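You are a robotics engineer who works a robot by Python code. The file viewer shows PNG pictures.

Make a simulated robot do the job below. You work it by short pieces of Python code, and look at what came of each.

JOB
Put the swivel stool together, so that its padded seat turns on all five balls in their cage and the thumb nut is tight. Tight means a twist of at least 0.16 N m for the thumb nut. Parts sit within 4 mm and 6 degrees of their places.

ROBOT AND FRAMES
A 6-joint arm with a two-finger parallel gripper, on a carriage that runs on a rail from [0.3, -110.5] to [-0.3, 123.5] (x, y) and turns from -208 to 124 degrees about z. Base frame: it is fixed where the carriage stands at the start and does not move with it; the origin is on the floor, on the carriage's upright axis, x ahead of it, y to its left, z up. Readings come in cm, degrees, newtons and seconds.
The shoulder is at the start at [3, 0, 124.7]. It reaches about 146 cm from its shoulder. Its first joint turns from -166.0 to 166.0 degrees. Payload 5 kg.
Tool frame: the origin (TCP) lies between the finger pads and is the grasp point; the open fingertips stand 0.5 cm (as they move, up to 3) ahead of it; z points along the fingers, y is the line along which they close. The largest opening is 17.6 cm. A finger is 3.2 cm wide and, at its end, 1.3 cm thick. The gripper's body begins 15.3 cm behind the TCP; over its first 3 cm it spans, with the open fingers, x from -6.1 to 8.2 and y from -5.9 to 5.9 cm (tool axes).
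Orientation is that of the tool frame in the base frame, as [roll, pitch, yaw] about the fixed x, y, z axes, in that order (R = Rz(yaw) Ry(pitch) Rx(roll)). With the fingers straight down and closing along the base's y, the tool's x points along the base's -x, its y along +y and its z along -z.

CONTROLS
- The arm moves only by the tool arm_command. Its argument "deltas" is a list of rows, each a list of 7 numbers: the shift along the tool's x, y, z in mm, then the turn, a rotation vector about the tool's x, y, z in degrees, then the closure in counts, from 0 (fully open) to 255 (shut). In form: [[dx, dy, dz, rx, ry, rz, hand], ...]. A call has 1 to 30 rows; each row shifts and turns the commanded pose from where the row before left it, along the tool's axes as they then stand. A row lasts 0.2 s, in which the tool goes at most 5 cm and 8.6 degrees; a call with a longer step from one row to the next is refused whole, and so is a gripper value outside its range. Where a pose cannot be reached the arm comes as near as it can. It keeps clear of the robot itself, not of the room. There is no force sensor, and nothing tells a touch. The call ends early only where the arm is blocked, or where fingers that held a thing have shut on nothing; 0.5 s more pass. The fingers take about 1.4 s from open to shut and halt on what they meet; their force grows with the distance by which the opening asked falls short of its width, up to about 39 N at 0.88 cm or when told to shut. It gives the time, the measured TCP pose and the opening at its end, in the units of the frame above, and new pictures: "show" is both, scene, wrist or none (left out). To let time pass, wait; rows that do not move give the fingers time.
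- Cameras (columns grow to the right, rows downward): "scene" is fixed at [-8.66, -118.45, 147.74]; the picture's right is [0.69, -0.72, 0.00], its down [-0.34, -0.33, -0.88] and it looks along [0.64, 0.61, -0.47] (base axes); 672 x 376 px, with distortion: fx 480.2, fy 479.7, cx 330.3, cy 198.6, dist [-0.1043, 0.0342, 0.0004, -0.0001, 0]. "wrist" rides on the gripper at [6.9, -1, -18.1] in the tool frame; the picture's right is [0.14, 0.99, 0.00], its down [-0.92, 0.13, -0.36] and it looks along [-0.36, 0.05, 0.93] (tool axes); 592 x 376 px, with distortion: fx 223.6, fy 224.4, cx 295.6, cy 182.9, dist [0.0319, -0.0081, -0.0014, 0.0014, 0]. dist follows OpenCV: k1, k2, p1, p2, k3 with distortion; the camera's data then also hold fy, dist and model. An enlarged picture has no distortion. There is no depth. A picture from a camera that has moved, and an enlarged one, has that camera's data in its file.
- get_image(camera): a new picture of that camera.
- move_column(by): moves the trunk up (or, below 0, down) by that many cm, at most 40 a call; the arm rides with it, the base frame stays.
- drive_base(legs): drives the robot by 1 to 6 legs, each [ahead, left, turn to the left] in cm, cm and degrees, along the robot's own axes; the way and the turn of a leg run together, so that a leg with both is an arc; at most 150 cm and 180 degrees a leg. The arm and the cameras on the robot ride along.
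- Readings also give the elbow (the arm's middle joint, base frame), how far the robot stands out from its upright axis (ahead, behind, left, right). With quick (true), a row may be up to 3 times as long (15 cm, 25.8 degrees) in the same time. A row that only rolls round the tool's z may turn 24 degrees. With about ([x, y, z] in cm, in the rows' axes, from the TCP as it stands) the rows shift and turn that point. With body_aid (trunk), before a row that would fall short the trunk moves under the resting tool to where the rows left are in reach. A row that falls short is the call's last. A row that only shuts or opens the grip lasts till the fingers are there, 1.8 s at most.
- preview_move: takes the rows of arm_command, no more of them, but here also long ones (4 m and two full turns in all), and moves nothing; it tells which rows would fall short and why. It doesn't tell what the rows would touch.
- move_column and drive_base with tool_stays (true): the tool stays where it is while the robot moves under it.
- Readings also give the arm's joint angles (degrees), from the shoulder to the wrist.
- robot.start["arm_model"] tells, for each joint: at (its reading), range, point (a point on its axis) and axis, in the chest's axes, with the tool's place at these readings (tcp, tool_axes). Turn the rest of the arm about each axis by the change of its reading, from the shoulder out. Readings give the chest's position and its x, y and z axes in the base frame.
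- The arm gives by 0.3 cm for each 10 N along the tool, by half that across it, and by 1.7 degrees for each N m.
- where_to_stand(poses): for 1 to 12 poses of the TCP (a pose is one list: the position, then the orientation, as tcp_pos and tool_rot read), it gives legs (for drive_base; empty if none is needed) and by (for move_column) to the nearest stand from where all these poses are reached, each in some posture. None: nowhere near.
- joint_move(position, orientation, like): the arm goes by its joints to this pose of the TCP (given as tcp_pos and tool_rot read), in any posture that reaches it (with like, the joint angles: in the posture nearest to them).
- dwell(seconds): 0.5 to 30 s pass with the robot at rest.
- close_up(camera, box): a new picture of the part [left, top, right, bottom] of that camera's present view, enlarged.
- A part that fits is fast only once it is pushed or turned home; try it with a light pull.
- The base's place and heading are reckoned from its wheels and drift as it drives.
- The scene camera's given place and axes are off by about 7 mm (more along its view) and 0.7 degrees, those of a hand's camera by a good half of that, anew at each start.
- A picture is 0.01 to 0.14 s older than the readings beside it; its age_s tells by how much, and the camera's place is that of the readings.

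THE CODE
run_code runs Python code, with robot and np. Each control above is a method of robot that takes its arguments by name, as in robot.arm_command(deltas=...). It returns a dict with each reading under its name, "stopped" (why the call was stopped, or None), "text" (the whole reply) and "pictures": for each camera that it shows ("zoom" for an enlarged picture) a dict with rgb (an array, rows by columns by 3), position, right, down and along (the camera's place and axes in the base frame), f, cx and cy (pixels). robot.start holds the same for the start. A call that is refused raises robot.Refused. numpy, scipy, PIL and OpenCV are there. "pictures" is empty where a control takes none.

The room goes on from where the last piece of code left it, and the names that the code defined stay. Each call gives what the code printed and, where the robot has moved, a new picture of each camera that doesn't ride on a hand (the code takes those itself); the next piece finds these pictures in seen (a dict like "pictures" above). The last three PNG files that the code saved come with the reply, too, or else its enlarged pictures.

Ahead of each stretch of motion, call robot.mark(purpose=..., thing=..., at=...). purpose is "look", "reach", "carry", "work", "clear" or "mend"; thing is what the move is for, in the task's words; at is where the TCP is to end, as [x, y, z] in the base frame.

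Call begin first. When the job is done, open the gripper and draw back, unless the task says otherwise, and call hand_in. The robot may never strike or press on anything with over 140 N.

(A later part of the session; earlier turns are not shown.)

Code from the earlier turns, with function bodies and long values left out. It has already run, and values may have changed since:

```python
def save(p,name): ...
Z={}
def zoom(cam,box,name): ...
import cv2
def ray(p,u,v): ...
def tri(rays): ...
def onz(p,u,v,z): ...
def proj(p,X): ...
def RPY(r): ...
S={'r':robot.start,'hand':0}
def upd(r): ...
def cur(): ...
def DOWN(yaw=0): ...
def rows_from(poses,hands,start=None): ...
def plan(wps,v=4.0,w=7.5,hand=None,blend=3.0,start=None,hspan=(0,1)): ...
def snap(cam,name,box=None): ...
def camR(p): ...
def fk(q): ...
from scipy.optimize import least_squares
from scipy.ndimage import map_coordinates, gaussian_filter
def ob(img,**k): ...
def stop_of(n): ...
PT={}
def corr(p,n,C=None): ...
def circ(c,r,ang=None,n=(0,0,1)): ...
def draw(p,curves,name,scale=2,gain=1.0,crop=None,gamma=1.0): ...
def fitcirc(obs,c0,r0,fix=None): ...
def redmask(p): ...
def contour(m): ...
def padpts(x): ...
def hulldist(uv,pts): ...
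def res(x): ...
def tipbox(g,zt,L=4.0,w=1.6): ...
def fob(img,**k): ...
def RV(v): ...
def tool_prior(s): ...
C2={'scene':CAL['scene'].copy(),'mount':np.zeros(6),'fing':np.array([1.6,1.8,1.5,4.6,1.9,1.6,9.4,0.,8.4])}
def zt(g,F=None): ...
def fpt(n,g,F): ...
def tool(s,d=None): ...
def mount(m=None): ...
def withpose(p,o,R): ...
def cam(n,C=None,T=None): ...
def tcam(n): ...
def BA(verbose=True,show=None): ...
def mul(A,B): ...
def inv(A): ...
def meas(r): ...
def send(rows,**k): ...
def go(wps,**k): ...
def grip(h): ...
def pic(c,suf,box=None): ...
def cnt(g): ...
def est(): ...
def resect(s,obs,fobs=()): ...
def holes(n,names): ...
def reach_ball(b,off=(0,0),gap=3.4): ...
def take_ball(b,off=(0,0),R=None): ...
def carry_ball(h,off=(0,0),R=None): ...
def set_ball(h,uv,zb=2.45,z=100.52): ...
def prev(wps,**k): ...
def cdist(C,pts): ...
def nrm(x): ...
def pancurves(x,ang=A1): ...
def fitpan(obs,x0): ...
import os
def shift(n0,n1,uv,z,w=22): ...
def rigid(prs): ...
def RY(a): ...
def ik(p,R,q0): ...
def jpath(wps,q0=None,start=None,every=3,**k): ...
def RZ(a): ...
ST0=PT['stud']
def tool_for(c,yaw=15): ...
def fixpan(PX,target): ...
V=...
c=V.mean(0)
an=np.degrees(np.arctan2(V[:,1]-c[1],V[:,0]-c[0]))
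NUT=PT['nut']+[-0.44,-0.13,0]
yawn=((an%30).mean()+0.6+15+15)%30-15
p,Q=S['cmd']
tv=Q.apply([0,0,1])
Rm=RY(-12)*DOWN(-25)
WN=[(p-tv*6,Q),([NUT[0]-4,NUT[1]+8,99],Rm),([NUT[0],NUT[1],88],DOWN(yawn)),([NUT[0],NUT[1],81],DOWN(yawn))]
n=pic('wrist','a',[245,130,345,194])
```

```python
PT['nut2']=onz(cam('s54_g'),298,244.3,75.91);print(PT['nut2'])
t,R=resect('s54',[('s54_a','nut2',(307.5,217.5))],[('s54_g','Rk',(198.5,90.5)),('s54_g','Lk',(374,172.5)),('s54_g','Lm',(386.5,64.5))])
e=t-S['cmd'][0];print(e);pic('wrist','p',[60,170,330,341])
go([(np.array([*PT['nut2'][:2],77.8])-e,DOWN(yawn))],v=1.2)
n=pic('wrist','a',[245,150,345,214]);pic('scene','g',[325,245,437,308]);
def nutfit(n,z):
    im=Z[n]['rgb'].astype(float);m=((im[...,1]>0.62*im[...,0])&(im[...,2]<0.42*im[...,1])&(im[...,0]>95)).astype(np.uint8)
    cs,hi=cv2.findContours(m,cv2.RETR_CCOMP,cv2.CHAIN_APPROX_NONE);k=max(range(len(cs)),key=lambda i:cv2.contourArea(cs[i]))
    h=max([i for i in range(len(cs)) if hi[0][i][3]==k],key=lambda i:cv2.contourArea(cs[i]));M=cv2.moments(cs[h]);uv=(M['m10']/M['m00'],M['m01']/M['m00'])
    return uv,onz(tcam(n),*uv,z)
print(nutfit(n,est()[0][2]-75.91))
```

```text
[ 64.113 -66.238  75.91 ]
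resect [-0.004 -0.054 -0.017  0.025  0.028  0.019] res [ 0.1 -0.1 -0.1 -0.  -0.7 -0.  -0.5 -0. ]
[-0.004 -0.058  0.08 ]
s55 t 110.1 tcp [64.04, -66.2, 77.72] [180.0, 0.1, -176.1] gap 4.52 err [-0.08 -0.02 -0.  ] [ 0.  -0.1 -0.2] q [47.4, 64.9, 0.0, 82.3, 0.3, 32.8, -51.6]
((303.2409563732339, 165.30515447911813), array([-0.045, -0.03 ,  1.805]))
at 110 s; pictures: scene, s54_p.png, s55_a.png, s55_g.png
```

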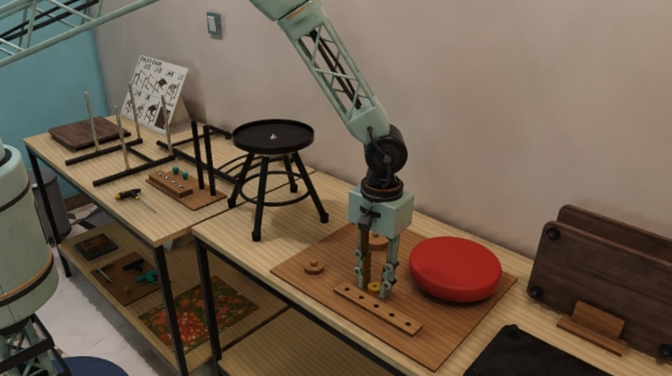

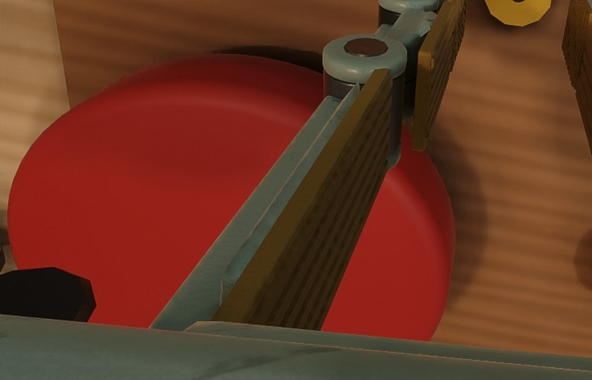

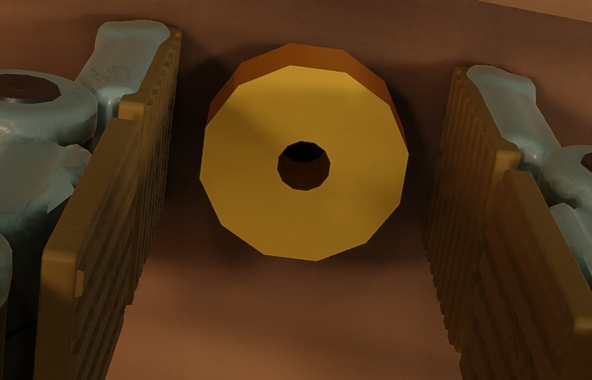

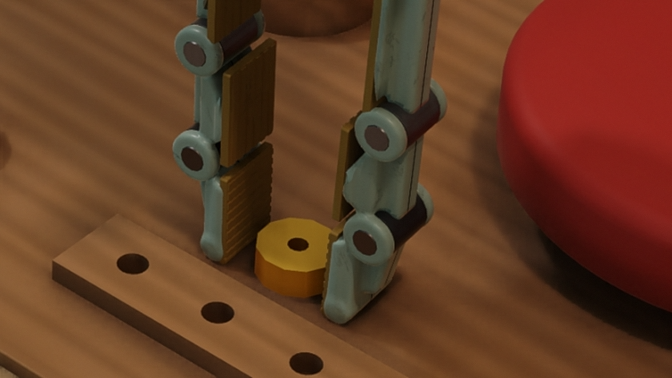

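```python
r=grip(215);assert 3.0<r['finger_gap']<3.5
n=pic('wrist','a',[245,150,345,214]);print(nutfit(n,1.81))
p=S['cmd'][0]
robot.mark(purpose='carry',thing='thumb nut',at=[ST0[0],ST0[1],102.4])
go([([p[0],p[1],107],DOWN(55)),([ST0[0]+.05,ST0[1],107],DOWN(146)),([ST0[0]+.05,ST0[1],103.3],DOWN(146))],blend=12)
n=pic('wrist','a',[245,150,345,214]);print(nutfit(n,1.81))
n=pic('wrist','b',[110,35,490,279]);draw(cam(n),pancurves([ST0[0],ST0[1],98.56,0,0],np.arange(0,360,5)).values(),'a.png',gamma=.45);os.remove(n+'.png')
n=pic('scene','g',[233,98,313,143]);draw(cam(n),[],'b.png',gamma=.6);os.remove(n+'.png')
```

```text
s56 t 110.8 tcp [64.02, -66.19, 77.73] [-180.0, 0.1, -176.0] gap 3.28 err [-0.1  -0.01  0.01] [ 0.  -0.1 -0.1] q [47.4, 64.9, 0.0, 82.3, 0.3, 32.8, -51.6]
((304.57541161851503, 166.47297297297297), array([-0.064, -0.006,  1.81 ]))
s57 t 115.7 tcp [72.9, -21.61, 103.42] [-179.9, -0.2, -34.0] gap 3.28 err [-0.13 -0.06  0.12] [-0.  -0.2  0. ] q [17.2, 37.7, 0.0, 108.7, 0.2, 33.5, -163.3]
((304.3038864291236, 166.43748682268605), array([-0.064, -0.01 ,  1.81 ]))
at 116 s; pictures: scene, s57_a.png, a.png, b.png
```

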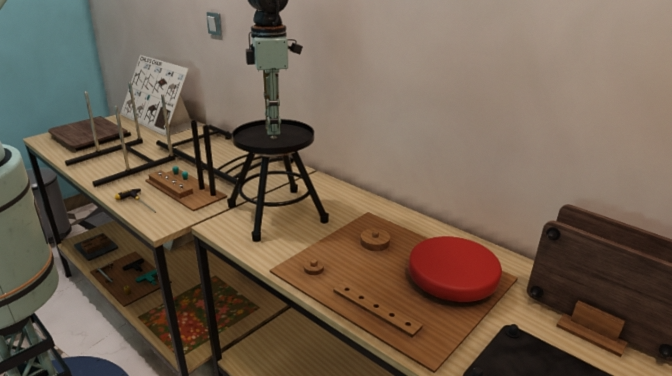

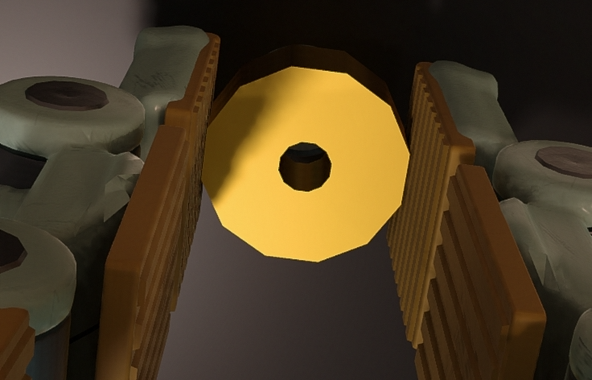

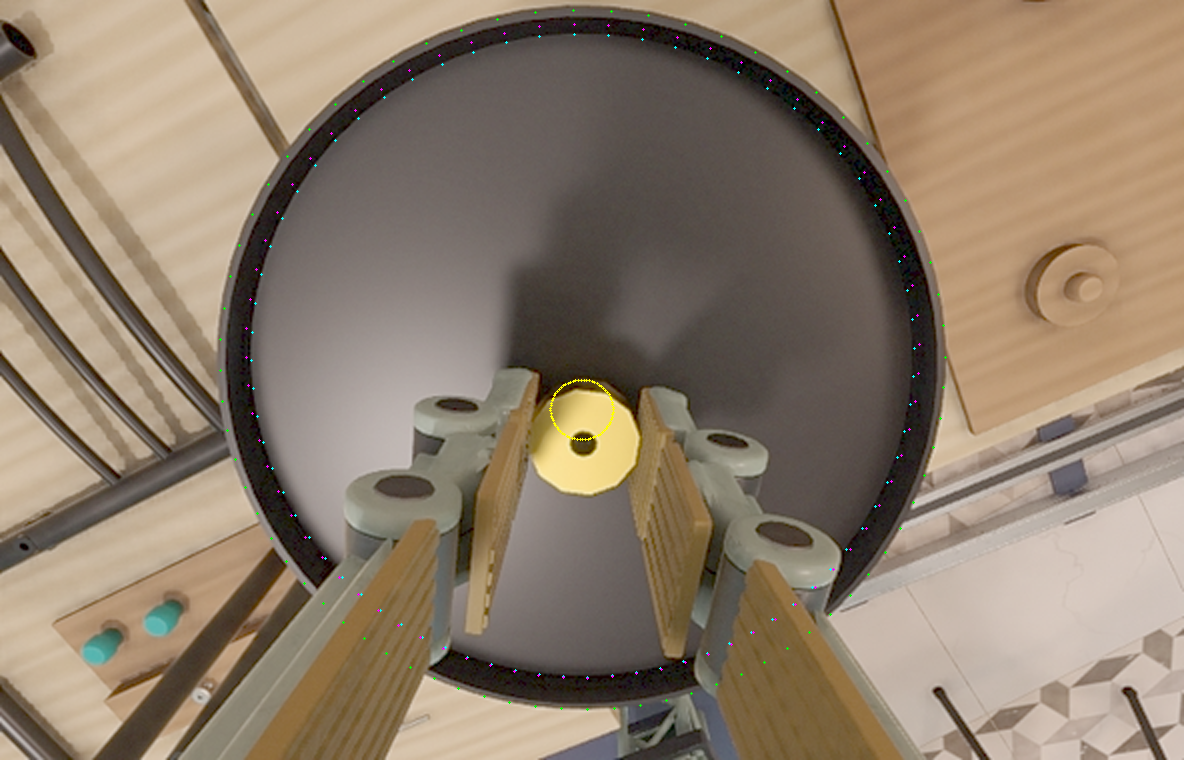

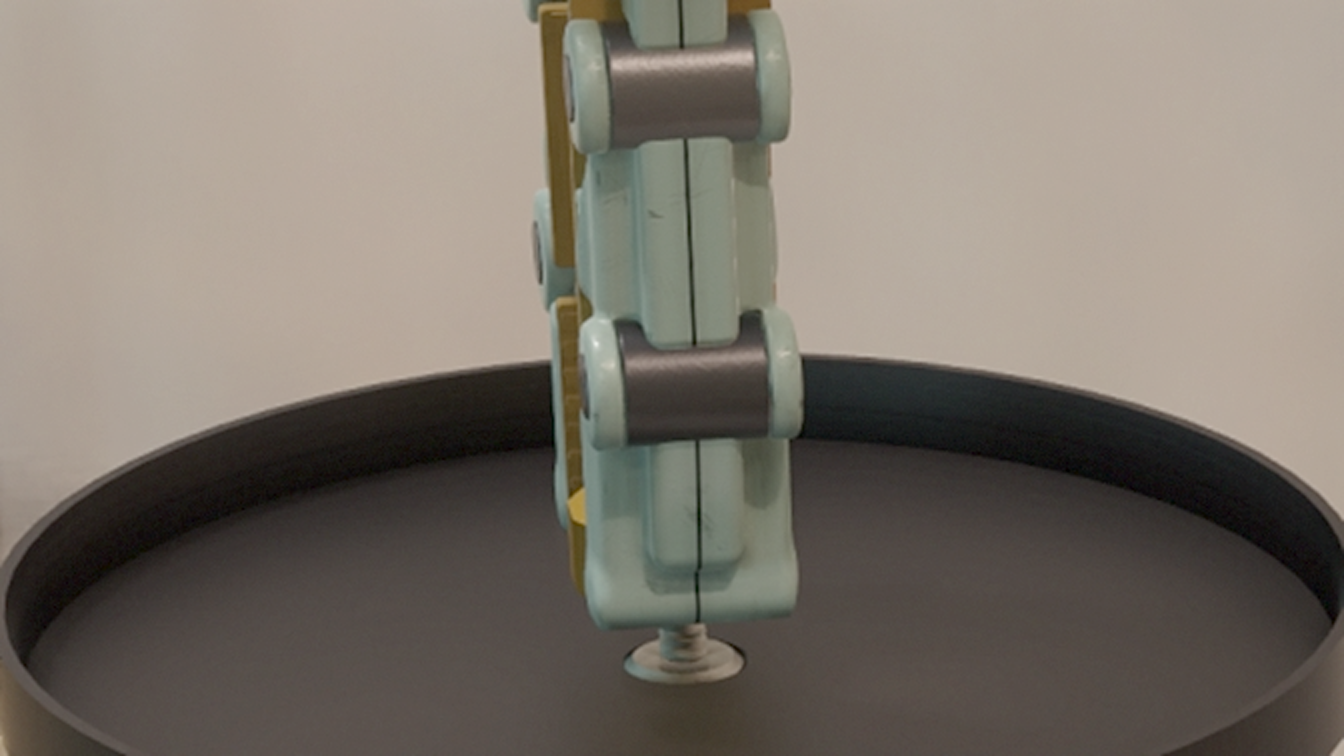

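```python
def edges(p,X,c,search=4,sign=1,minstr=4):
    g=gaussian_filter((p['rgb'].astype(float)).mean(2),0.6);uv=proj(p,X);c=proj(p,c)[0];out=[]
    tg=np.roll(uv,-1,0)-np.roll(uv,1,0);nn=np.stack([tg[:,1],-tg[:,0]],1);nn/=np.linalg.norm(nn,axis=1)[:,None];nn*=np.sign(((uv-c)*nn).sum(1))[:,None]
    s=np.arange(-search,search+.01,.25)
    for q,m in zip(uv,nn):
        if not(search<q[0]<g.shape[1]-search-1 and 2<q[1]<g.shape[0]-search-1): continue
        v=map_coordinates(g,(q+np.outer(s,m))[:,::-1].T,order=3,mode='nearest');d=np.gradient(v,.25)*sign;i=np.argmax(d)
        if 0<i<len(s)-1 and d[i]>minstr: out.append(q+m*(s[i]+.25*(d[i-1]-d[i+1])/(2*(d[i-1]-2*d[i]+d[i+1]))))
    return np.array(out)
def pan_in_tool(n,show=None):
    t,R=tool(stop_of(n));p=cam(n);x=np.array([ST0[0],ST0[1],98.56,0.01,0.01]);A=np.arange(0,360,4)
    for it,se in enumerate((5,2.5)):
        C=pancurves(x,A);e1=edges(p,C['rim'],x[:3],se,1,15);e2=edges(p,C['floor'],x[:3],se,-1,4)
        def res(x):
            C=pancurves(x);return np.concatenate([cdist(proj(p,C['rim']),e1),cdist(proj(p,C['floor']),e2),x[3:]/0.15*0.6])
        s=least_squares(res,x,loss='cauchy',f_scale=.4,diff_step=1e-6,x_scale=[1,1,1,5,5]);x=s.x
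    c=R.inv().apply(x[:3]-t);print('pan fit',x,len(e1),len(e2),'med',np.median(np.abs(s.fun)).round(2),'in tool',c)
    if show: draw(p,pancurves(x,A).values(),show,gamma=.45)
    return x
x=pan_in_tool('s57_b');t,R=tool('s57');nb=t+R.apply([-0.064,-0.01,3.14]);print('nut bottom',nb,'off',nb-x[:3])
n=pic('wrist','c',[281,168,313,188]);c=x[:3]
draw(cam(n),[circ(c+[0,0,.04],.85),circ(c,1.07),circ(c+[0,0,.88],.3),circ(nb,.43),circ(t+R.apply([-0.064,-0.01,1.81]),.43)],'a.png',gamma=.4);os.remove(n+'.png')
```

```text
pan fit [ 73.09  -21.588  98.553  -0.01    0.755] 67 45 med 0.4 in tool [ 0.121 -0.117  4.9  ]
nut bottom [ 72.87  -21.575 100.312] off [-0.22   0.014  1.759]
at 116 s; pictures: a.png
```

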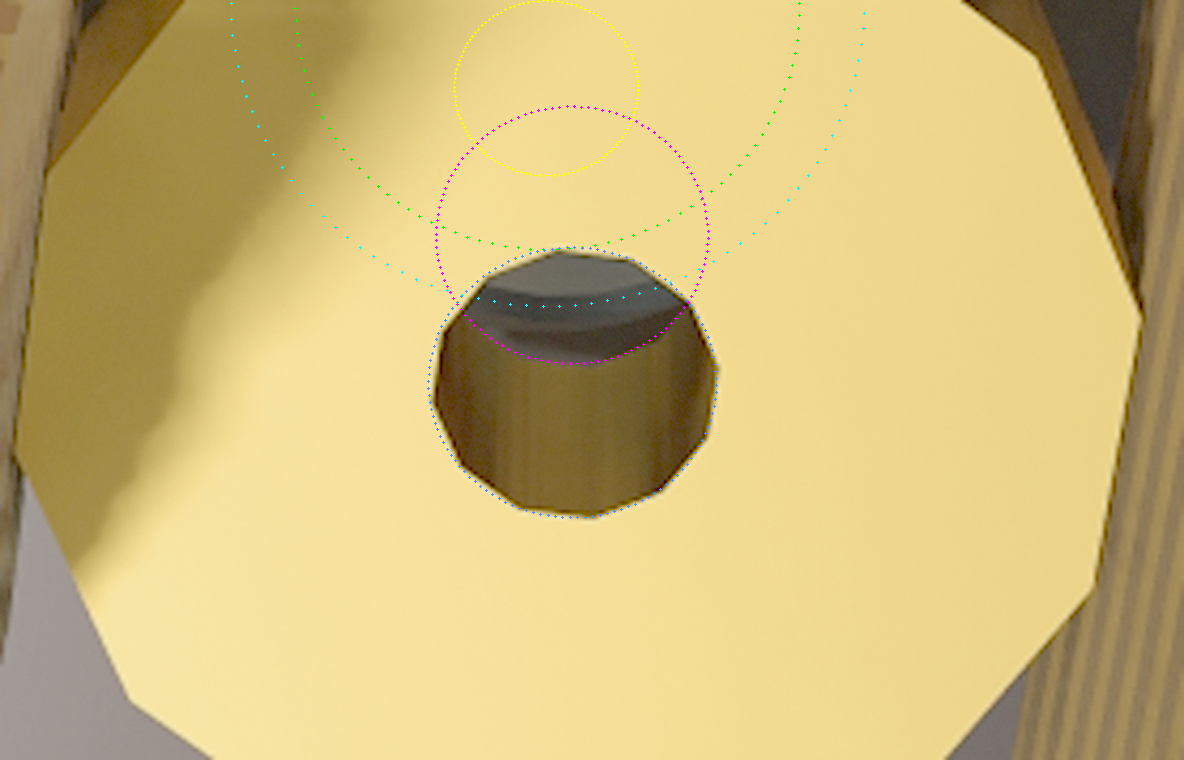

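```python
g=3.28;F=C2['fing']
pts=np.array([[0,g/2+1.3,2.4],fpt('Rk',g,F),fpt('RK',g,F),fpt('Rm',g,F),fpt('RM',g,F),fpt('LK',g,F)])
print(proj(cam('s57_g'),t+R.apply(pts))*2+.5);print(proj(cam('s57_g'),[ST0,ST0-[0,0,.85]])*2+.5, Z['s57_g']['f']/134*2)
o=fitcirc([(cam('s57_c'),np.array([(484,286),(520,294),(560,297),(610,294),(660,281)])/2)],[73,-21.55,98.6],.85,{2:98.6,3:.85});print(o,R.inv().apply(o[0][:3]-t))
print(fitcirc([(cam('s6_c'),[(192.5,130),(401,130),(297,231.5)])],[73,-21.55,98.6],.85,{2:98.6}))
```

```text
[[699.953 589.069]
 [799.094 366.334]
 [585.942 380.697]
 [787.346  68.731]
 [570.593  81.654]
 [538.855 246.271]]
[[682.082 615.439]
 [684.297 662.594]] 59.0044776119403
(array([ 72.904, -21.567,  98.6  ,   0.85 ]), 0.2733788790276323) [-0.045 -0.031  4.852]
(array([ 72.99 , -21.555,  98.6  ,   0.853]), 1.7654583110728012e-13)
at 116 s; pictures: none, as the robot has not moved
```

```python
WB=[230,0,310,45]
REFW=pic('scene','t',WB);REFZ=103.31
def track(n,ref=None):
    g0=Z[ref or REFW]['rgb'].astype(np.float32).mean(2);g1=Z[n]['rgb'].astype(np.float32).mean(2)
    g0=np.sqrt(g0);g1=np.sqrt(g1);u0,u1,v0,v1=TB
    r=cv2.matchTemplate(g1,g0[v0:v1,u0:u1],cv2.TM_CCOEFF_NORMED);_,mx,_,(i,j)=cv2.minMaxLoc(r);f=lambda a,b,c:(a-c)/(2*(a-2*b+c))
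    du=i+f(*r[j,i-1:i+2])-u0;dv=j+f(*r[j-1:j+2,i])-v0;W=np.array([ST0[0],ST0[1],134.]);q=proj(cam(n),[W,W+[0,0,1]]);k=q[0,1]-q[1,1]
    dz=-dv/k;side=(du-(q[1,0]-q[0,0])*dz)/k;print('track',round(mx,3),'z %.3f'%(REFZ+dz),'cmd z %.3f'%S['cmd'][0][2],'side %.3f'%side);return REFZ+dz
TB=(170,480,10,170)
p,Q=S['cmd']
robot.mark(purpose='work',thing='thumb nut',at=[ST0[0],ST0[1],101.75])
go([([p[0]+.05,p[1],102.8],Q),([p[0]+.05,p[1],102.2],Q)],v=0.3,blend=0)
n=pic('scene','t',WB);track(n)
n=pic('wrist','c',[281,168,313,188]);draw(cam(n),[],'a.png',gamma=.4,scale=1);os.remove(n+'.png')
n=pic('scene','g',[233,98,313,143]);draw(cam(n),[],'b.png',gamma=.6);os.remove(n+'.png')
```

```text
s58 t 116.8 tcp [73.02, -21.56, 102.55] [180.0, -0.2, -34.1] gap 3.28 err [-0.06 -0.01  0.35] [-0.1 -0.2 -0.1] q [17.1, 38.4, 0.0, 108.7, 0.0, 32.6, -163.1]
track 0.997 z 102.417 cmd z 102.200 side 0.039
at 117 s; pictures: scene, s58_t.png, a.png, b.png
```

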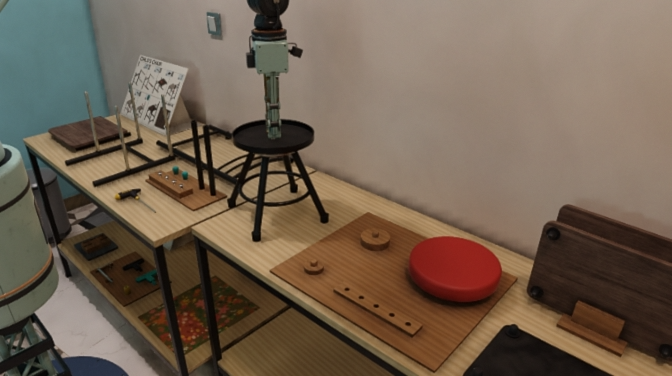

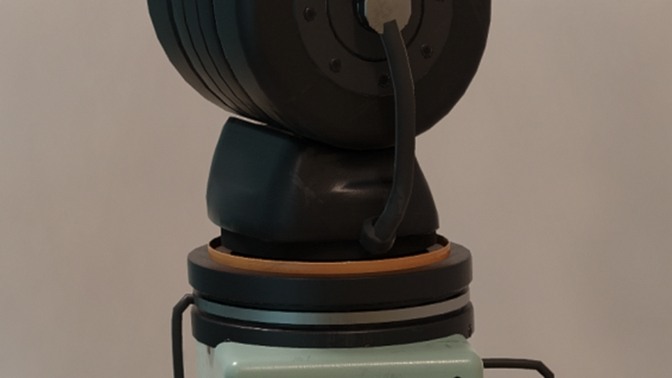

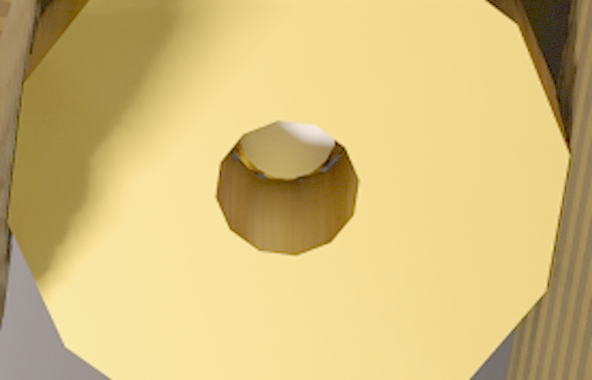

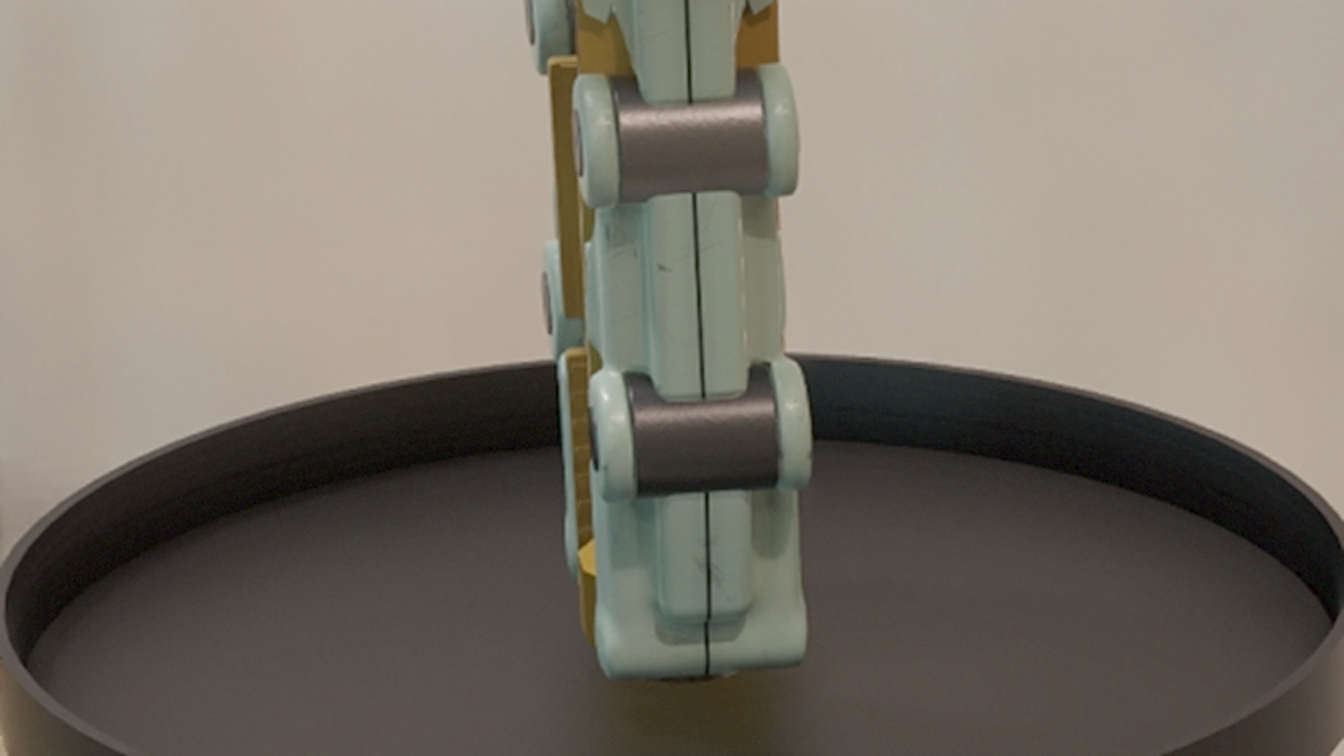

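```python
def turn(deg,dz=0,w=22,hand=None):
    p,Q=S['cmd'];n=int(np.ceil(abs(deg)/w))+(1 if abs(deg)>2*w else 0);wt=np.ones(n)
    if n>2: wt[0]=wt[-1]=.5
    wt/=wt.sum();h=S['hand'] if hand is None else hand
    rows=[[0,0,0,0,0,float(deg*k),h] for k in wt]
    if dz:
        a=np.sign(deg)*min(8,abs(deg)/4);rest=deg-2*a
        rows=[[0,0,dz*5,0,0,float(a),h]]+[[0,0,0,0,0,float(rest/m),h] for m in [int(np.ceil(abs(rest)/w))] for _ in range(m)]+[[0,0,dz*5,0,0,float(a),h]]
    return send(rows)
def nutlook(show=True):
    n=pic('scene','t',WB);z=track(n);os.remove(n+'.png')
    n=pic('wrist','a',[245,150,345,214]);os.remove(n+'.png')
    n=pic('wrist','c',[272,162,322,194]);draw(cam(n),[],'a.png',gamma=.5,scale=1);os.remove(n+'.png')
    n=pic('scene','g',[233,103,313,148]);draw(cam(n),[],'b.png',gamma=.6,scale=1);os.remove(n+'.png');return z
turn(100,dz=0.02);nutlook();
```

```text
s59 t 118.5 tcp [72.98, -21.66, 102.41] [-179.9, -0.4, -134.1] gap 3.28 err [-0.1  -0.11  0.23] [-0.4  0.2 -0.1] q [17.0, 38.5, 0.0, 108.6, -0.8, 33.1, -62.1]
track 0.986 z 102.403 cmd z 102.180 side 0.058
at 119 s; pictures: scene, a.png, b.png
```

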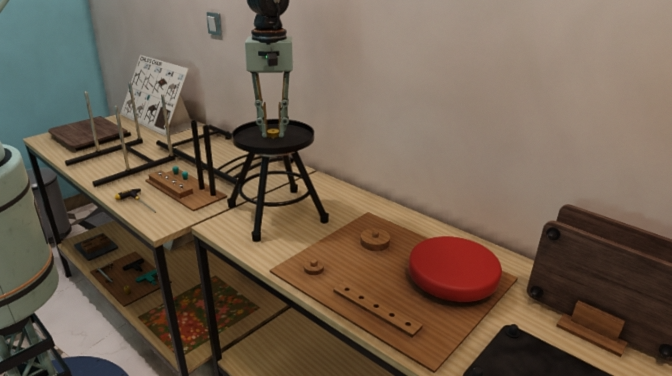

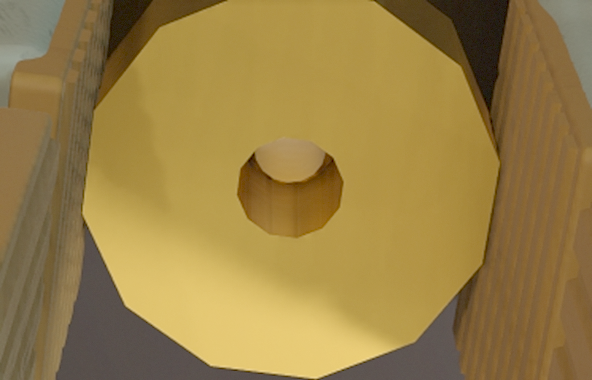

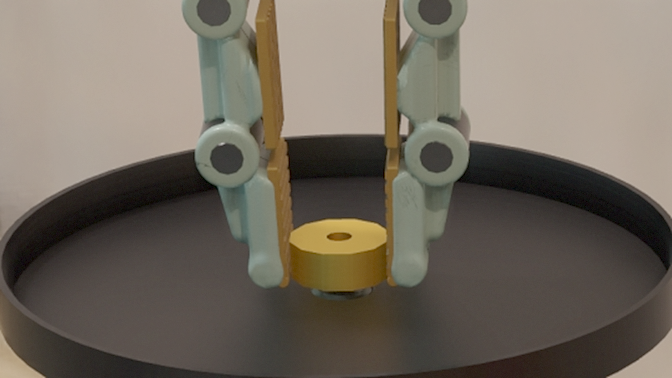

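```python
def nutz(n):
    im=Z[n]['rgb'].astype(float);p=cam(n);best=None
    g=im[...,1];zs=np.arange(99.7,100.9,0.005);sc=[]
    for z in zs:
        b=-1e9
        for du in np.arange(-3,3.1,.5):
            a=proj(p,circ([ST0[0],ST0[1],z],.33,np.arange(0,360,15)))+[du,0];c=proj(p,circ([ST0[0],ST0[1],z],.52,np.arange(0,360,15)))+[du,0]
            b=max(b,np.log(map_coordinates(g,c[:,::-1].T,order=1)+1).mean()-np.log(map_coordinates(g,a[:,::-1].T,order=1)+1).mean())
        sc.append(b)
    z=zs[int(np.argmax(sc))];print('nut top z %.3f score %.2f'%(z,max(sc)));return z
nutz('s59_g')
turn(226,dz=0.06);nutlook();nutz(S['s']+'_g');
```

```text
nut top z 100.495 score 1.16
s60 t 121.7 tcp [72.99, -21.57, 102.32] [179.9, -0.3, -0.4] gap 3.28 err [-0.09 -0.02  0.2 ] [-0.1 -0.3 -0.4] q [17.1, 38.4, 0.0, 108.9, 0.0, 32.4, 163.3]
track 0.995 z 102.263 cmd z 102.120 side -0.046
nut top z 100.425 score 0.31
at 122 s; pictures: scene, a.png, b.png
```

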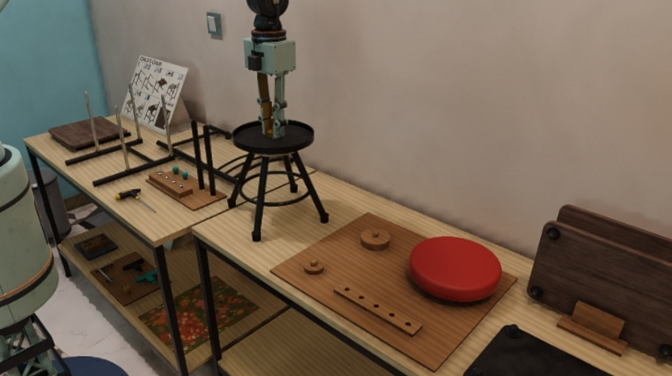

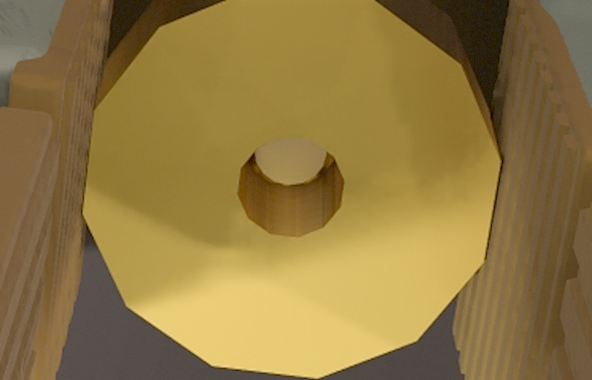

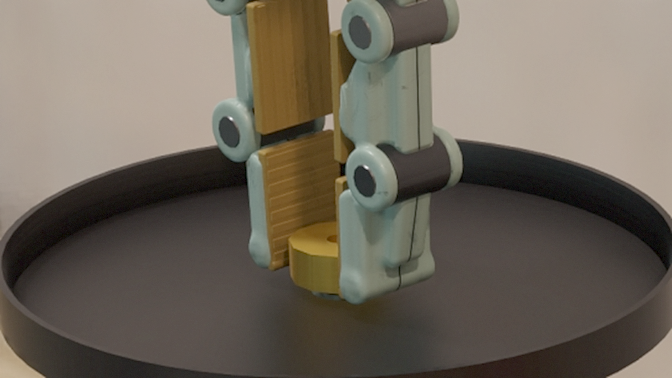

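```python
def rewind(deg=330,up=0.0):
    grip(int(cnt(4.4)));turn(-deg,dz=-up,w=23.5)
rewind(330,0.2);nutlook()
def nutpose(n):
    im=Z[n]['rgb'].astype(float);p=tcam(n);g=gaussian_filter(np.log(im[...,1]+8)-0.5*np.log(im[...,2]+8),.8)
    def poly(x,r,k=5):
        a=np.radians(x[3]+15+np.arange(13)*30);V=np.stack([x[0]+r*np.cos(a),x[1]+r*np.sin(a),np.full(13,x[2])],1)
        return np.concatenate([V[:-1]*(1-s)+V[1:]*s for s in np.linspace(.1,.9,k)])
    def smp(X): return map_coordinates(g,proj(p,X)[:,::-1].T,order=1,mode='nearest')
    def cost(x,d): return -(np.sqrt(np.abs(smp(poly(x,1.707-d))-smp(poly(x,1.707+d)))).sum()+.4*np.sqrt(np.abs(smp(poly(x,.43+d))-smp(poly(x,.43-d)))).sum())
    from scipy.optimize import minimize
    best=None
    for a in(-10,0,10):
        x=np.array([0,0,1.85,a],float)
        for d in(.12,.04,.015): o=minimize(cost,x,args=(d,),method='Nelder-Mead',options=dict(initial_simplex=np.vstack([x,x+np.diag([d,d,3*d,40*d])]),xatol=1e-3,fatol=1e-3));x=o.x
        if best is None or o.fun<best.fun: best=o
    print('nut in tool',best.x,round(best.fun,1));return best.x
for n in('s57_a','s60_a',S['s']+'_a'): nutpose(n)
```

```text
s61 t 122.5 tcp [73.05, -21.46, 102.3] [179.8, -0.3, 0.1] gap 4.42 err [-0.03  0.09  0.18] [-0.2 -0.3  0.1] q [17.1, 38.4, 0.0, 109.0, 0.0, 32.3, 162.9]
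s62 t 126.9 tcp [73.03, -21.59, 102.38] [-179.9, 0.0, -29.9] gap 4.42 err [-0.05 -0.04  0.06] [ 0.1 -0.   0.1] q [17.1, 38.4, 0.0, 108.8, 0.1, 32.7, -167.3]
track 0.996 z 102.351 cmd z 102.320 side 0.012
nut in tool [-0.064 -0.002  1.802 -0.15 ] -56.7
nut in tool [-0.007 -0.009  1.726 -0.377] -52.9
nut in tool [ 0.048  0.013  1.821 -0.181] -57.8
at 127 s; pictures: scene, a.png, b.png
```

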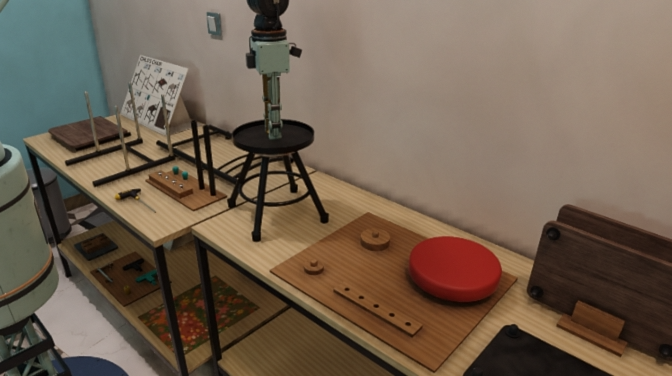

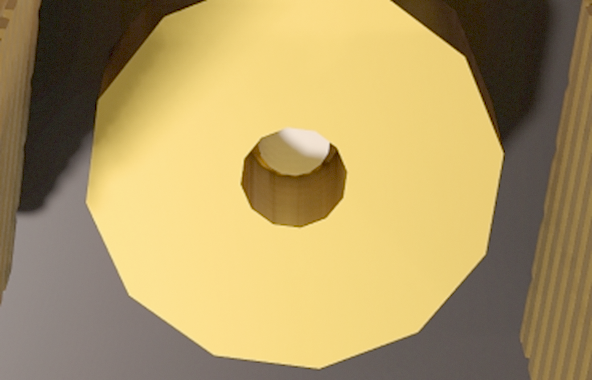

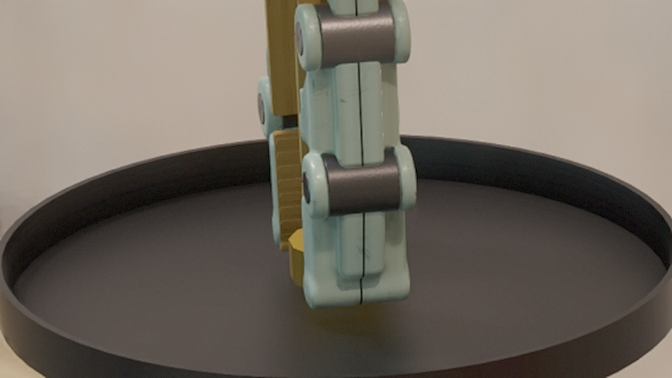

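```python
def tipdepth(s):
    x=nutpose(s+'_a');n=s+'_c';p=tcam(n);im=Z[n]['rgb'].astype(float);g=np.log(im[...,2]+4);A=np.arange(130,231,5);ds=np.arange(0.3,1.3,0.005)
    f=lambda X:map_coordinates(g,proj(p,X)[:,::-1].T,order=1).mean()
    sc=[f(circ([x[0],x[1],x[2]+d],.285,A))-f(circ([x[0],x[1],x[2]+d],.315,A)) for d in ds];d=ds[int(np.argmax(sc))];print(s,'stud tip below nut top %.3f'%d,round(max(sc),2));return d
for s in('s59','s60','s62'): tipdepth(s)
grip(215);turn(330,dz=0.16,w=23.5);nutlook();tipdepth(S['s']);
```

```text
nut in tool [-0.027 -0.015  1.766 -0.292] -48.0
s59 stud tip below nut top 0.965 1.92
nut in tool [-0.007 -0.009  1.726 -0.377] -52.9
s60 stud tip below nut top 0.890 1.99
nut in tool [ 0.048  0.013  1.821 -0.181] -57.8
s62 stud tip below nut top 0.885 2.07
s63 t 127.6 tcp [73.02, -21.61, 102.38] [-180.0, 0.0, -29.9] gap 3.28 err [-0.06 -0.06  0.06] [ 0.  -0.   0.1] q [17.1, 38.4, 0.0, 108.8, 0.0, 32.7, -167.2]
s64 t 131.9 tcp [72.95, -21.53, 102.25] [-179.7, -0.2, -0.2] gap 3.28 err [-0.13  0.02  0.09] [ 0.3 -0.2 -0.2] q [17.2, 38.5, 0.0, 108.8, 0.4, 32.6, 162.6]
track 0.992 z 102.241 cmd z 102.160 side 0.071
nut in tool [ 0.045 -0.011  1.819  0.026] -52.7
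s64 stud tip below nut top 0.785 2.09
at 132 s; pictures: scene, a.png, b.png
```

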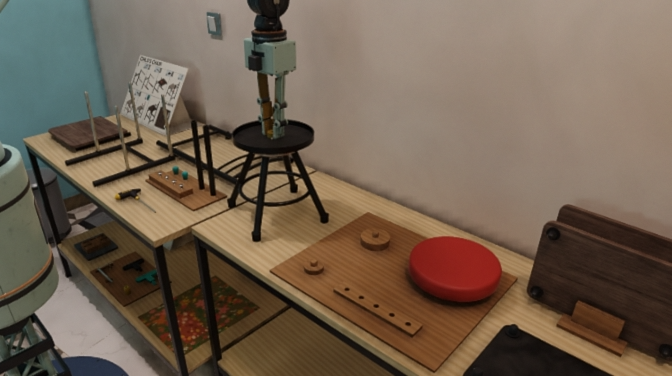

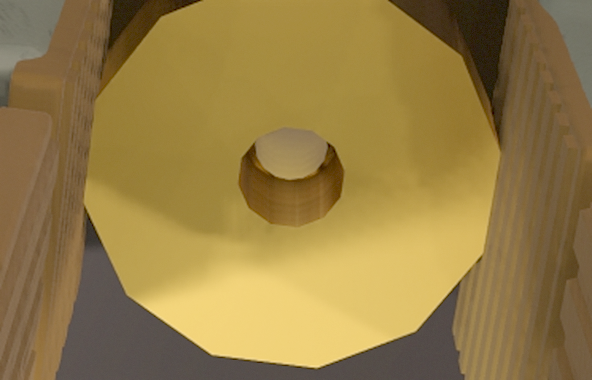

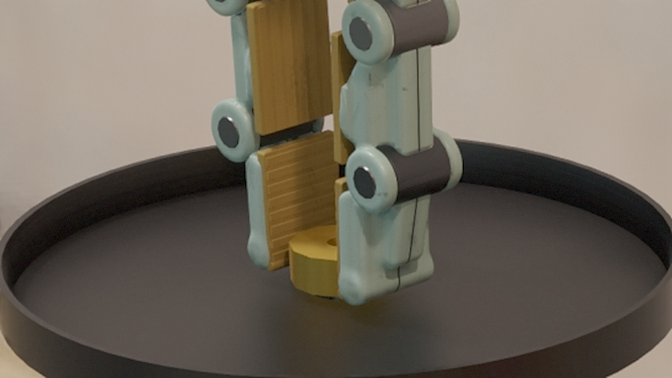

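```python
for i in range(2):
    rewind(330,0.05)
    n=pic('wrist','a',[245,150,345,214]);os.remove(n+'.png');x=nutpose(n);assert np.abs(x[:2]).max()<.25 and abs(x[3])<4
    grip(213);turn(330,dz=0.16,w=23.5);nutlook();d=tipdepth(S['s'])
    if S['r']['finger_gap']>3.35: break
```

```text
s65 t 132.6 tcp [72.96, -21.53, 102.27] [-179.8, 0.1, -0.2] gap 4.43 err [-0.12  0.02  0.11] [ 0.2  0.1 -0.2] q [17.2, 38.6, 0.0, 108.6, 0.2, 33.0, 162.8]
s66 t 136.8 tcp [72.98, -21.5, 102.29] [179.8, 0.0, -29.9] gap 4.43 err [-0.1   0.05  0.08] [-0.2  0.1  0.1] q [17.0, 38.6, 0.0, 108.5, -0.3, 33.0, -166.9]
nut in tool [0.033 0.022 1.873 0.057] -58.5
s67 t 137.7 tcp [72.98, -21.53, 102.28] [179.8, 0.0, -29.9] gap 3.26 err [-0.1   0.02  0.07] [-0.2  0.1  0.1] q [17.0, 38.6, 0.0, 108.5, -0.3, 33.0, -166.9]
s68 t 142.1 tcp [72.97, -21.56, 102.12] [180.0, 0.2, -0.3] gap 3.26 err [-0.11 -0.01  0.07] [ 0.   0.2 -0.3] q [17.1, 38.7, 0.0, 108.6, -0.2, 32.9, 163.4]
track 0.995 z 102.184 cmd z 102.050 side 0.156
nut in tool [ 0.01  -0.007  1.882 -0.149] -54.8
s68 stud tip below nut top 0.680 2.17
s69 t 142.8 tcp [72.97, -21.56, 102.12] [179.9, 0.2, 0.1] gap 4.44 err [-0.11 -0.01  0.07] [-0.1  0.2  0.1] q [17.1, 38.7, 0.0, 108.5, -0.2, 32.9, 163.1]
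s70 t 147.2 tcp [73.16, -21.61, 102.16] [179.6, -0.1, -29.7] gap 4.44 err [ 0.08 -0.06  0.06] [-0.4  0.1  0.3] q [17.0, 38.6, 0.0, 108.6, -0.5, 32.7, -166.8]
nut in tool [-0.065  0.01   1.941  0.123] -58.8
s71 t 148.1 tcp [73.12, -21.61, 102.11] [179.6, -0.1, -30.2] gap 3.3 err [ 0.04 -0.06  0.01] [-0.4  0.1 -0.2] q [17.0, 38.6, 0.0, 108.6, -0.6, 32.7, -166.3]
s72 t 152.4 tcp [73.11, -21.52, 102.0] [179.9, 0.0, -0.3] gap 3.3 err [0.03 0.03 0.06] [-0.1  0.  -0.3] q [17.0, 38.7, 0.0, 108.7, -0.2, 32.6, 163.3]
track 0.996 z 102.072 cmd z 101.940 side 0.105
nut in tool [-0.025 -0.005  1.865 -0.683] -54.3
s72 stud tip below nut top 0.565 2.18
at 152 s; pictures: scene, a.png, b.png
```

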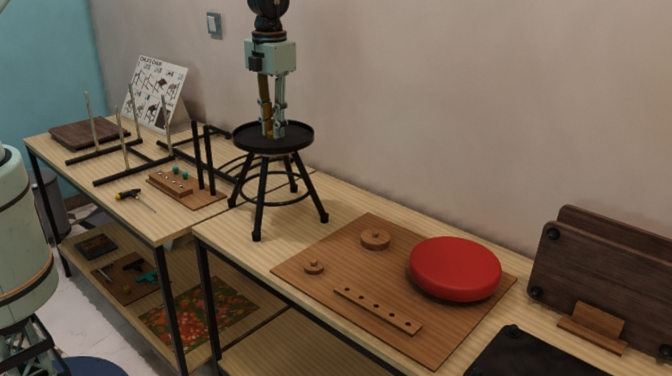

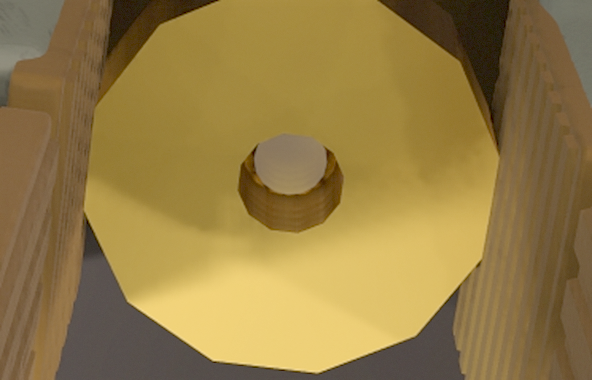

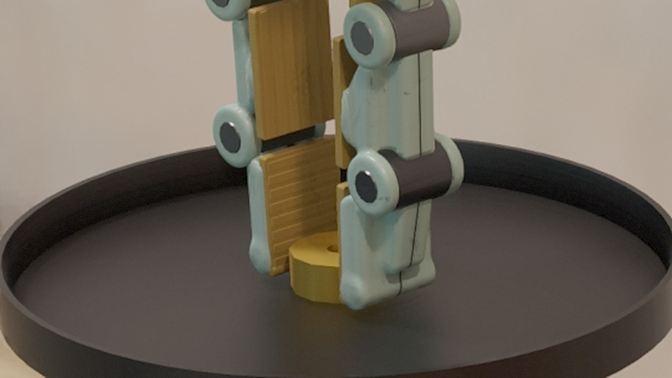

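```python
FEET=pic('scene','feet',[215,175,345,248]);os.remove(FEET+'.png')
rewind(330,0.02)
n=pic('wrist','a',[245,150,345,214]);os.remove(n+'.png');x=nutpose(n);assert np.abs(x[:2]).max()<.25 and abs(x[3])<4
grip(212);turn(104,dz=0.05,w=23.5);nutlook();d=tipdepth(S['s']);z=nutz(S['s']+'_g')
n=pic('scene','h',[253,125,293,148]);os.remove(n+'.png');c=np.array([ST0[0],ST0[1],z]);draw(cam(n),[circ(c,1.68,np.arange(0,360,15)),circ(c-[0,0,1.3],1.68,np.arange(0,360,15))],'c.png',gamma=.6)
draw(cam('s53_h'),[circ(ST0,.3,np.arange(0,360,30)),circ([ST0[0],ST0[1],98.6],.85,np.arange(0,360,15))],'d.png',gamma=.6,scale=4,crop=(250,120,440,250));
```

```text
s73 t 153.4 tcp [73.14, -21.44, 102.07] [179.9, 0.0, -0.3] gap 4.43 err [0.06 0.11 0.13] [-0.1  0.  -0.3] q [17.0, 38.6, 0.0, 108.8, -0.2, 32.5, 163.4]
s74 t 157.7 tcp [72.99, -21.53, 102.01] [179.9, 0.2, -29.5] gap 4.43 err [-0.09  0.02  0.05] [0.  0.2 0.5] q [17.0, 38.8, 0.0, 108.6, -0.2, 32.8, -167.2]
nut in tool [0.006 0.056 1.823 0.191] -61.2
s75 t 158.2 tcp [72.96, -21.58, 102.01] [179.8, 0.1, -30.1] gap 3.27 err [-0.12 -0.03  0.05] [-0.1  0.2 -0.1] q [17.0, 38.8, 0.0, 108.5, -0.3, 32.8, -166.7]
s76 t 160.0 tcp [73.07, -21.63, 101.95] [180.0, 0.1, -134.0] gap 3.27 err [-0.01 -0.08  0.04] [ 0.1 -0.1  0. ] q [17.1, 38.8, 0.0, 108.7, -0.1, 32.5, -63.1]
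track 0.995 z 101.976 cmd z 101.910 side 0.094
nut in tool [ 0.025 -0.012  1.809 -0.681] -50.5
s76 stud tip below nut top 0.520 2.5
nut top z 100.040 score 0.92
at 160 s; pictures: scene, b.png, c.png, d.png
```

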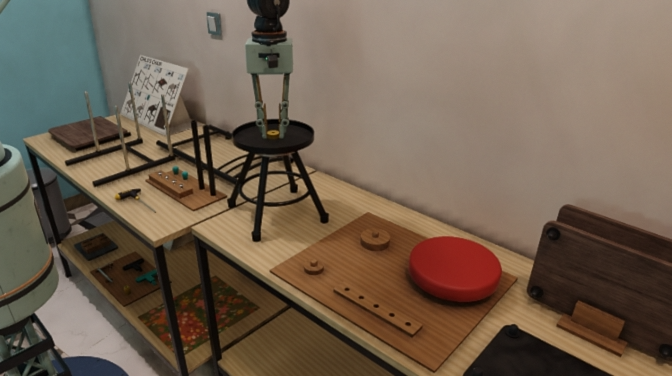

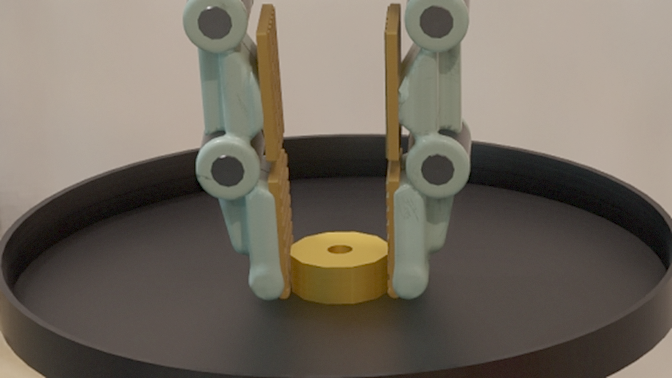

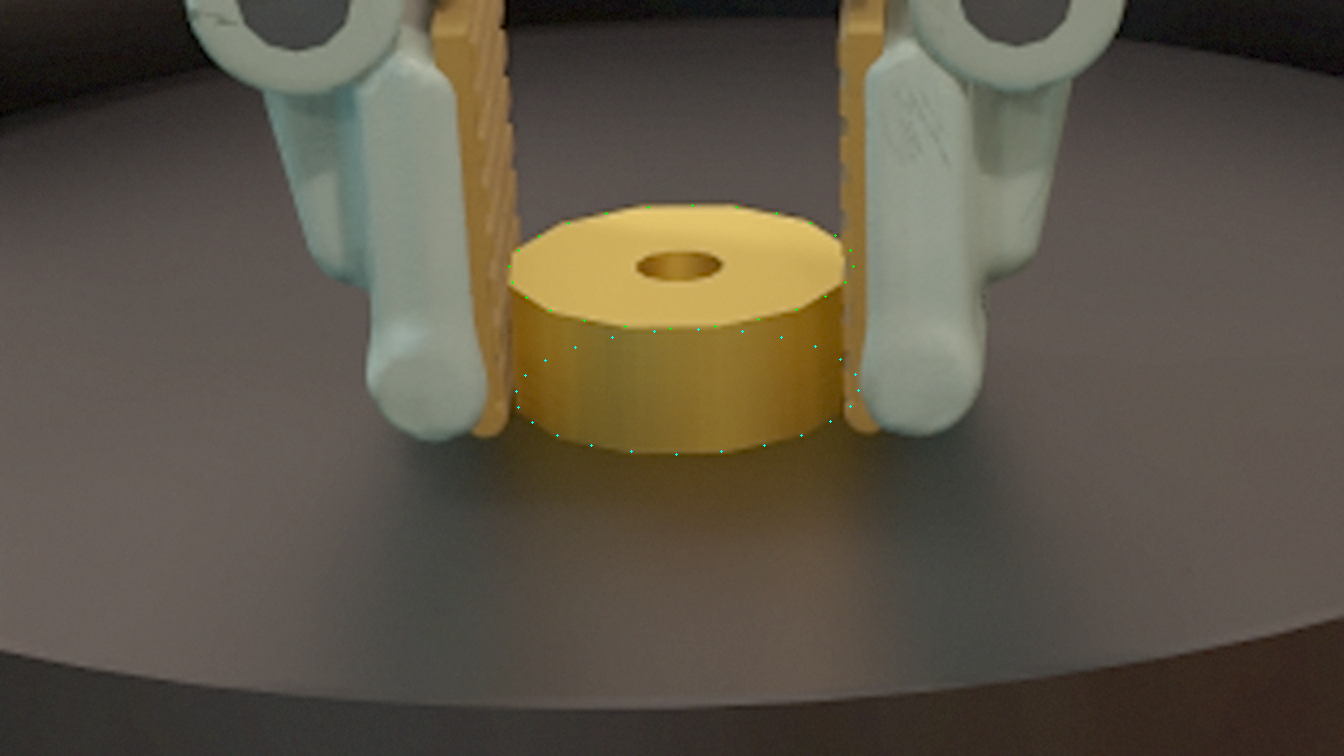

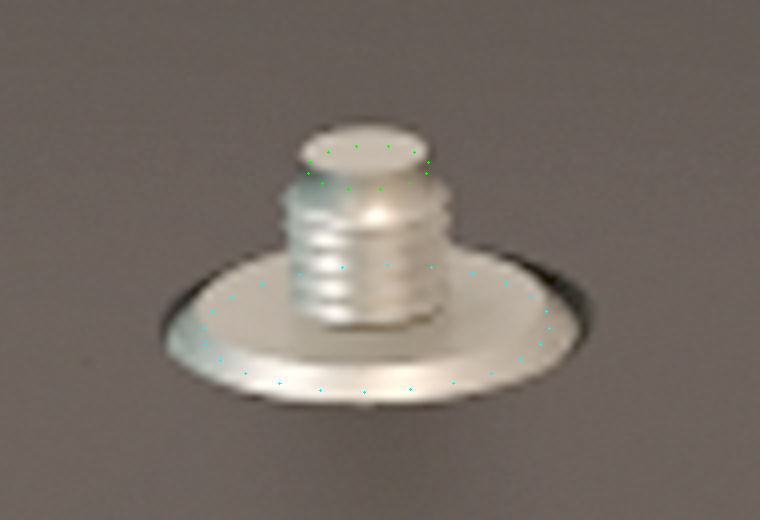

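```python
def lag():
    Rs=[tool_prior(S['s'])[1]]*2+[fk(S['r']['joint angles'])[1]];return float(np.mean([(R*S['cmd'][1].inv()).as_rotvec(degrees=True)[2] for R in Rs]))
def step(deg,w=8):
    turn(deg,w=w);n=pic('wrist','a',[245,150,345,214]);os.remove(n+'.png');x=nutpose(n);l=lag();print('   lag %.2f'%l);return x[3],l
print(lag())
for i in range(5):
    a,l=step(22)
    if abs(a)>2.5 or l>0.6 or S['r']['finger_gap']>3.35: break
nutlook();tipdepth(S['s']);
```

```text
0.026234368841883262
s77 t 161.2 tcp [73.11, -21.61, 101.95] [-179.9, 0.1, -155.6] gap 3.39 err [ 0.03 -0.06  0.04] [-0.1 -0.1  0.4] q [17.1, 38.7, 0.0, 108.8, 0.0, 32.4, -41.4]
nut in tool [  0.059  -0.007   1.851 -10.652] -54.1
   lag 0.31
track 0.997 z 101.966 cmd z 101.910 side 0.050
nut in tool [  0.058  -0.007   1.854 -10.672] -55.0
s77 stud tip below nut top 0.510 2.53
at 161 s; pictures: scene, a.png, b.png
```

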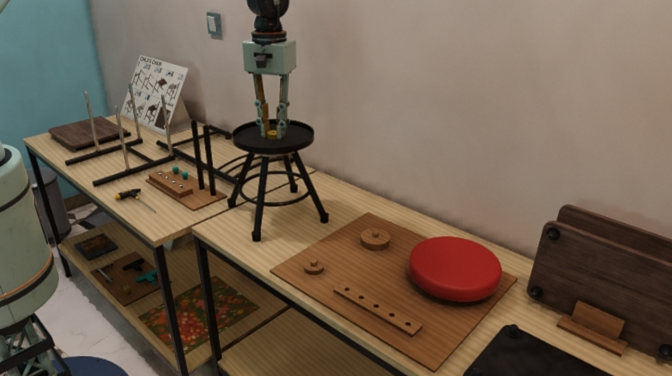

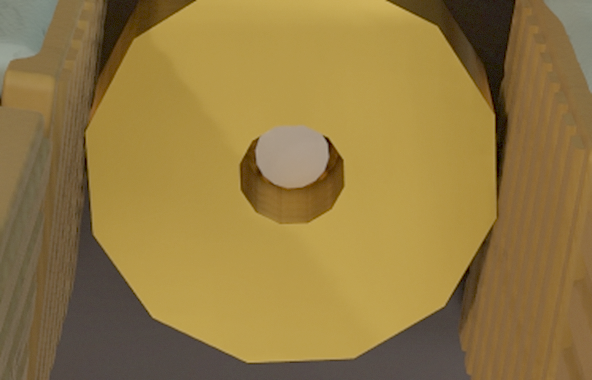

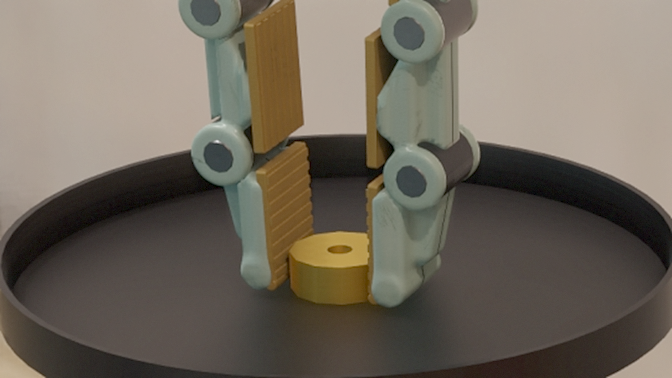

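```python
def feet():
    n=pic('scene','feet',[215,175,345,248]);os.remove(n+'.png')
    for P in([59.4,-28.3,74.5],[80.1,-34.9,74.5]): shift(FEET,n,proj(cam(FEET),P)[0],74.5,w=26)
feet()
grip(217)
a,l=step(8,w=4)
feet();nutlook();
```

```text
1.0 [ 59.401 -28.3    74.5  ] [-0.003 -0.     0.   ]
1.0 [ 80.1 -34.9  74.5] [0.004 0.002 0.   ]
s78 t 161.7 tcp [73.11, -21.61, 101.95] [-179.9, 0.0, -155.7] gap 3.39 err [ 0.03 -0.06  0.04] [-0.1 -0.   0.3] q [17.1, 38.7, 0.0, 108.8, -0.1, 32.4, -41.2]
s79 t 162.9 tcp [73.11, -21.61, 101.95] [-179.9, 0.0, -163.4] gap 3.39 err [ 0.03 -0.06  0.04] [-0.1 -0.   0.6] q [17.1, 38.7, 0.0, 108.8, -0.2, 32.4, -33.6]
nut in tool [ 0.067 -0.012  1.822 19.212] -52.6
   lag 0.67
1.0 [ 59.401 -28.3    74.5  ] [-0.003 -0.     0.   ]
1.0 [ 80.1 -34.9  74.5] [0.003 0.002 0.   ]
track 0.996 z 101.970 cmd z 101.910 side 0.059
at 163 s; pictures: scene, a.png, b.png
```

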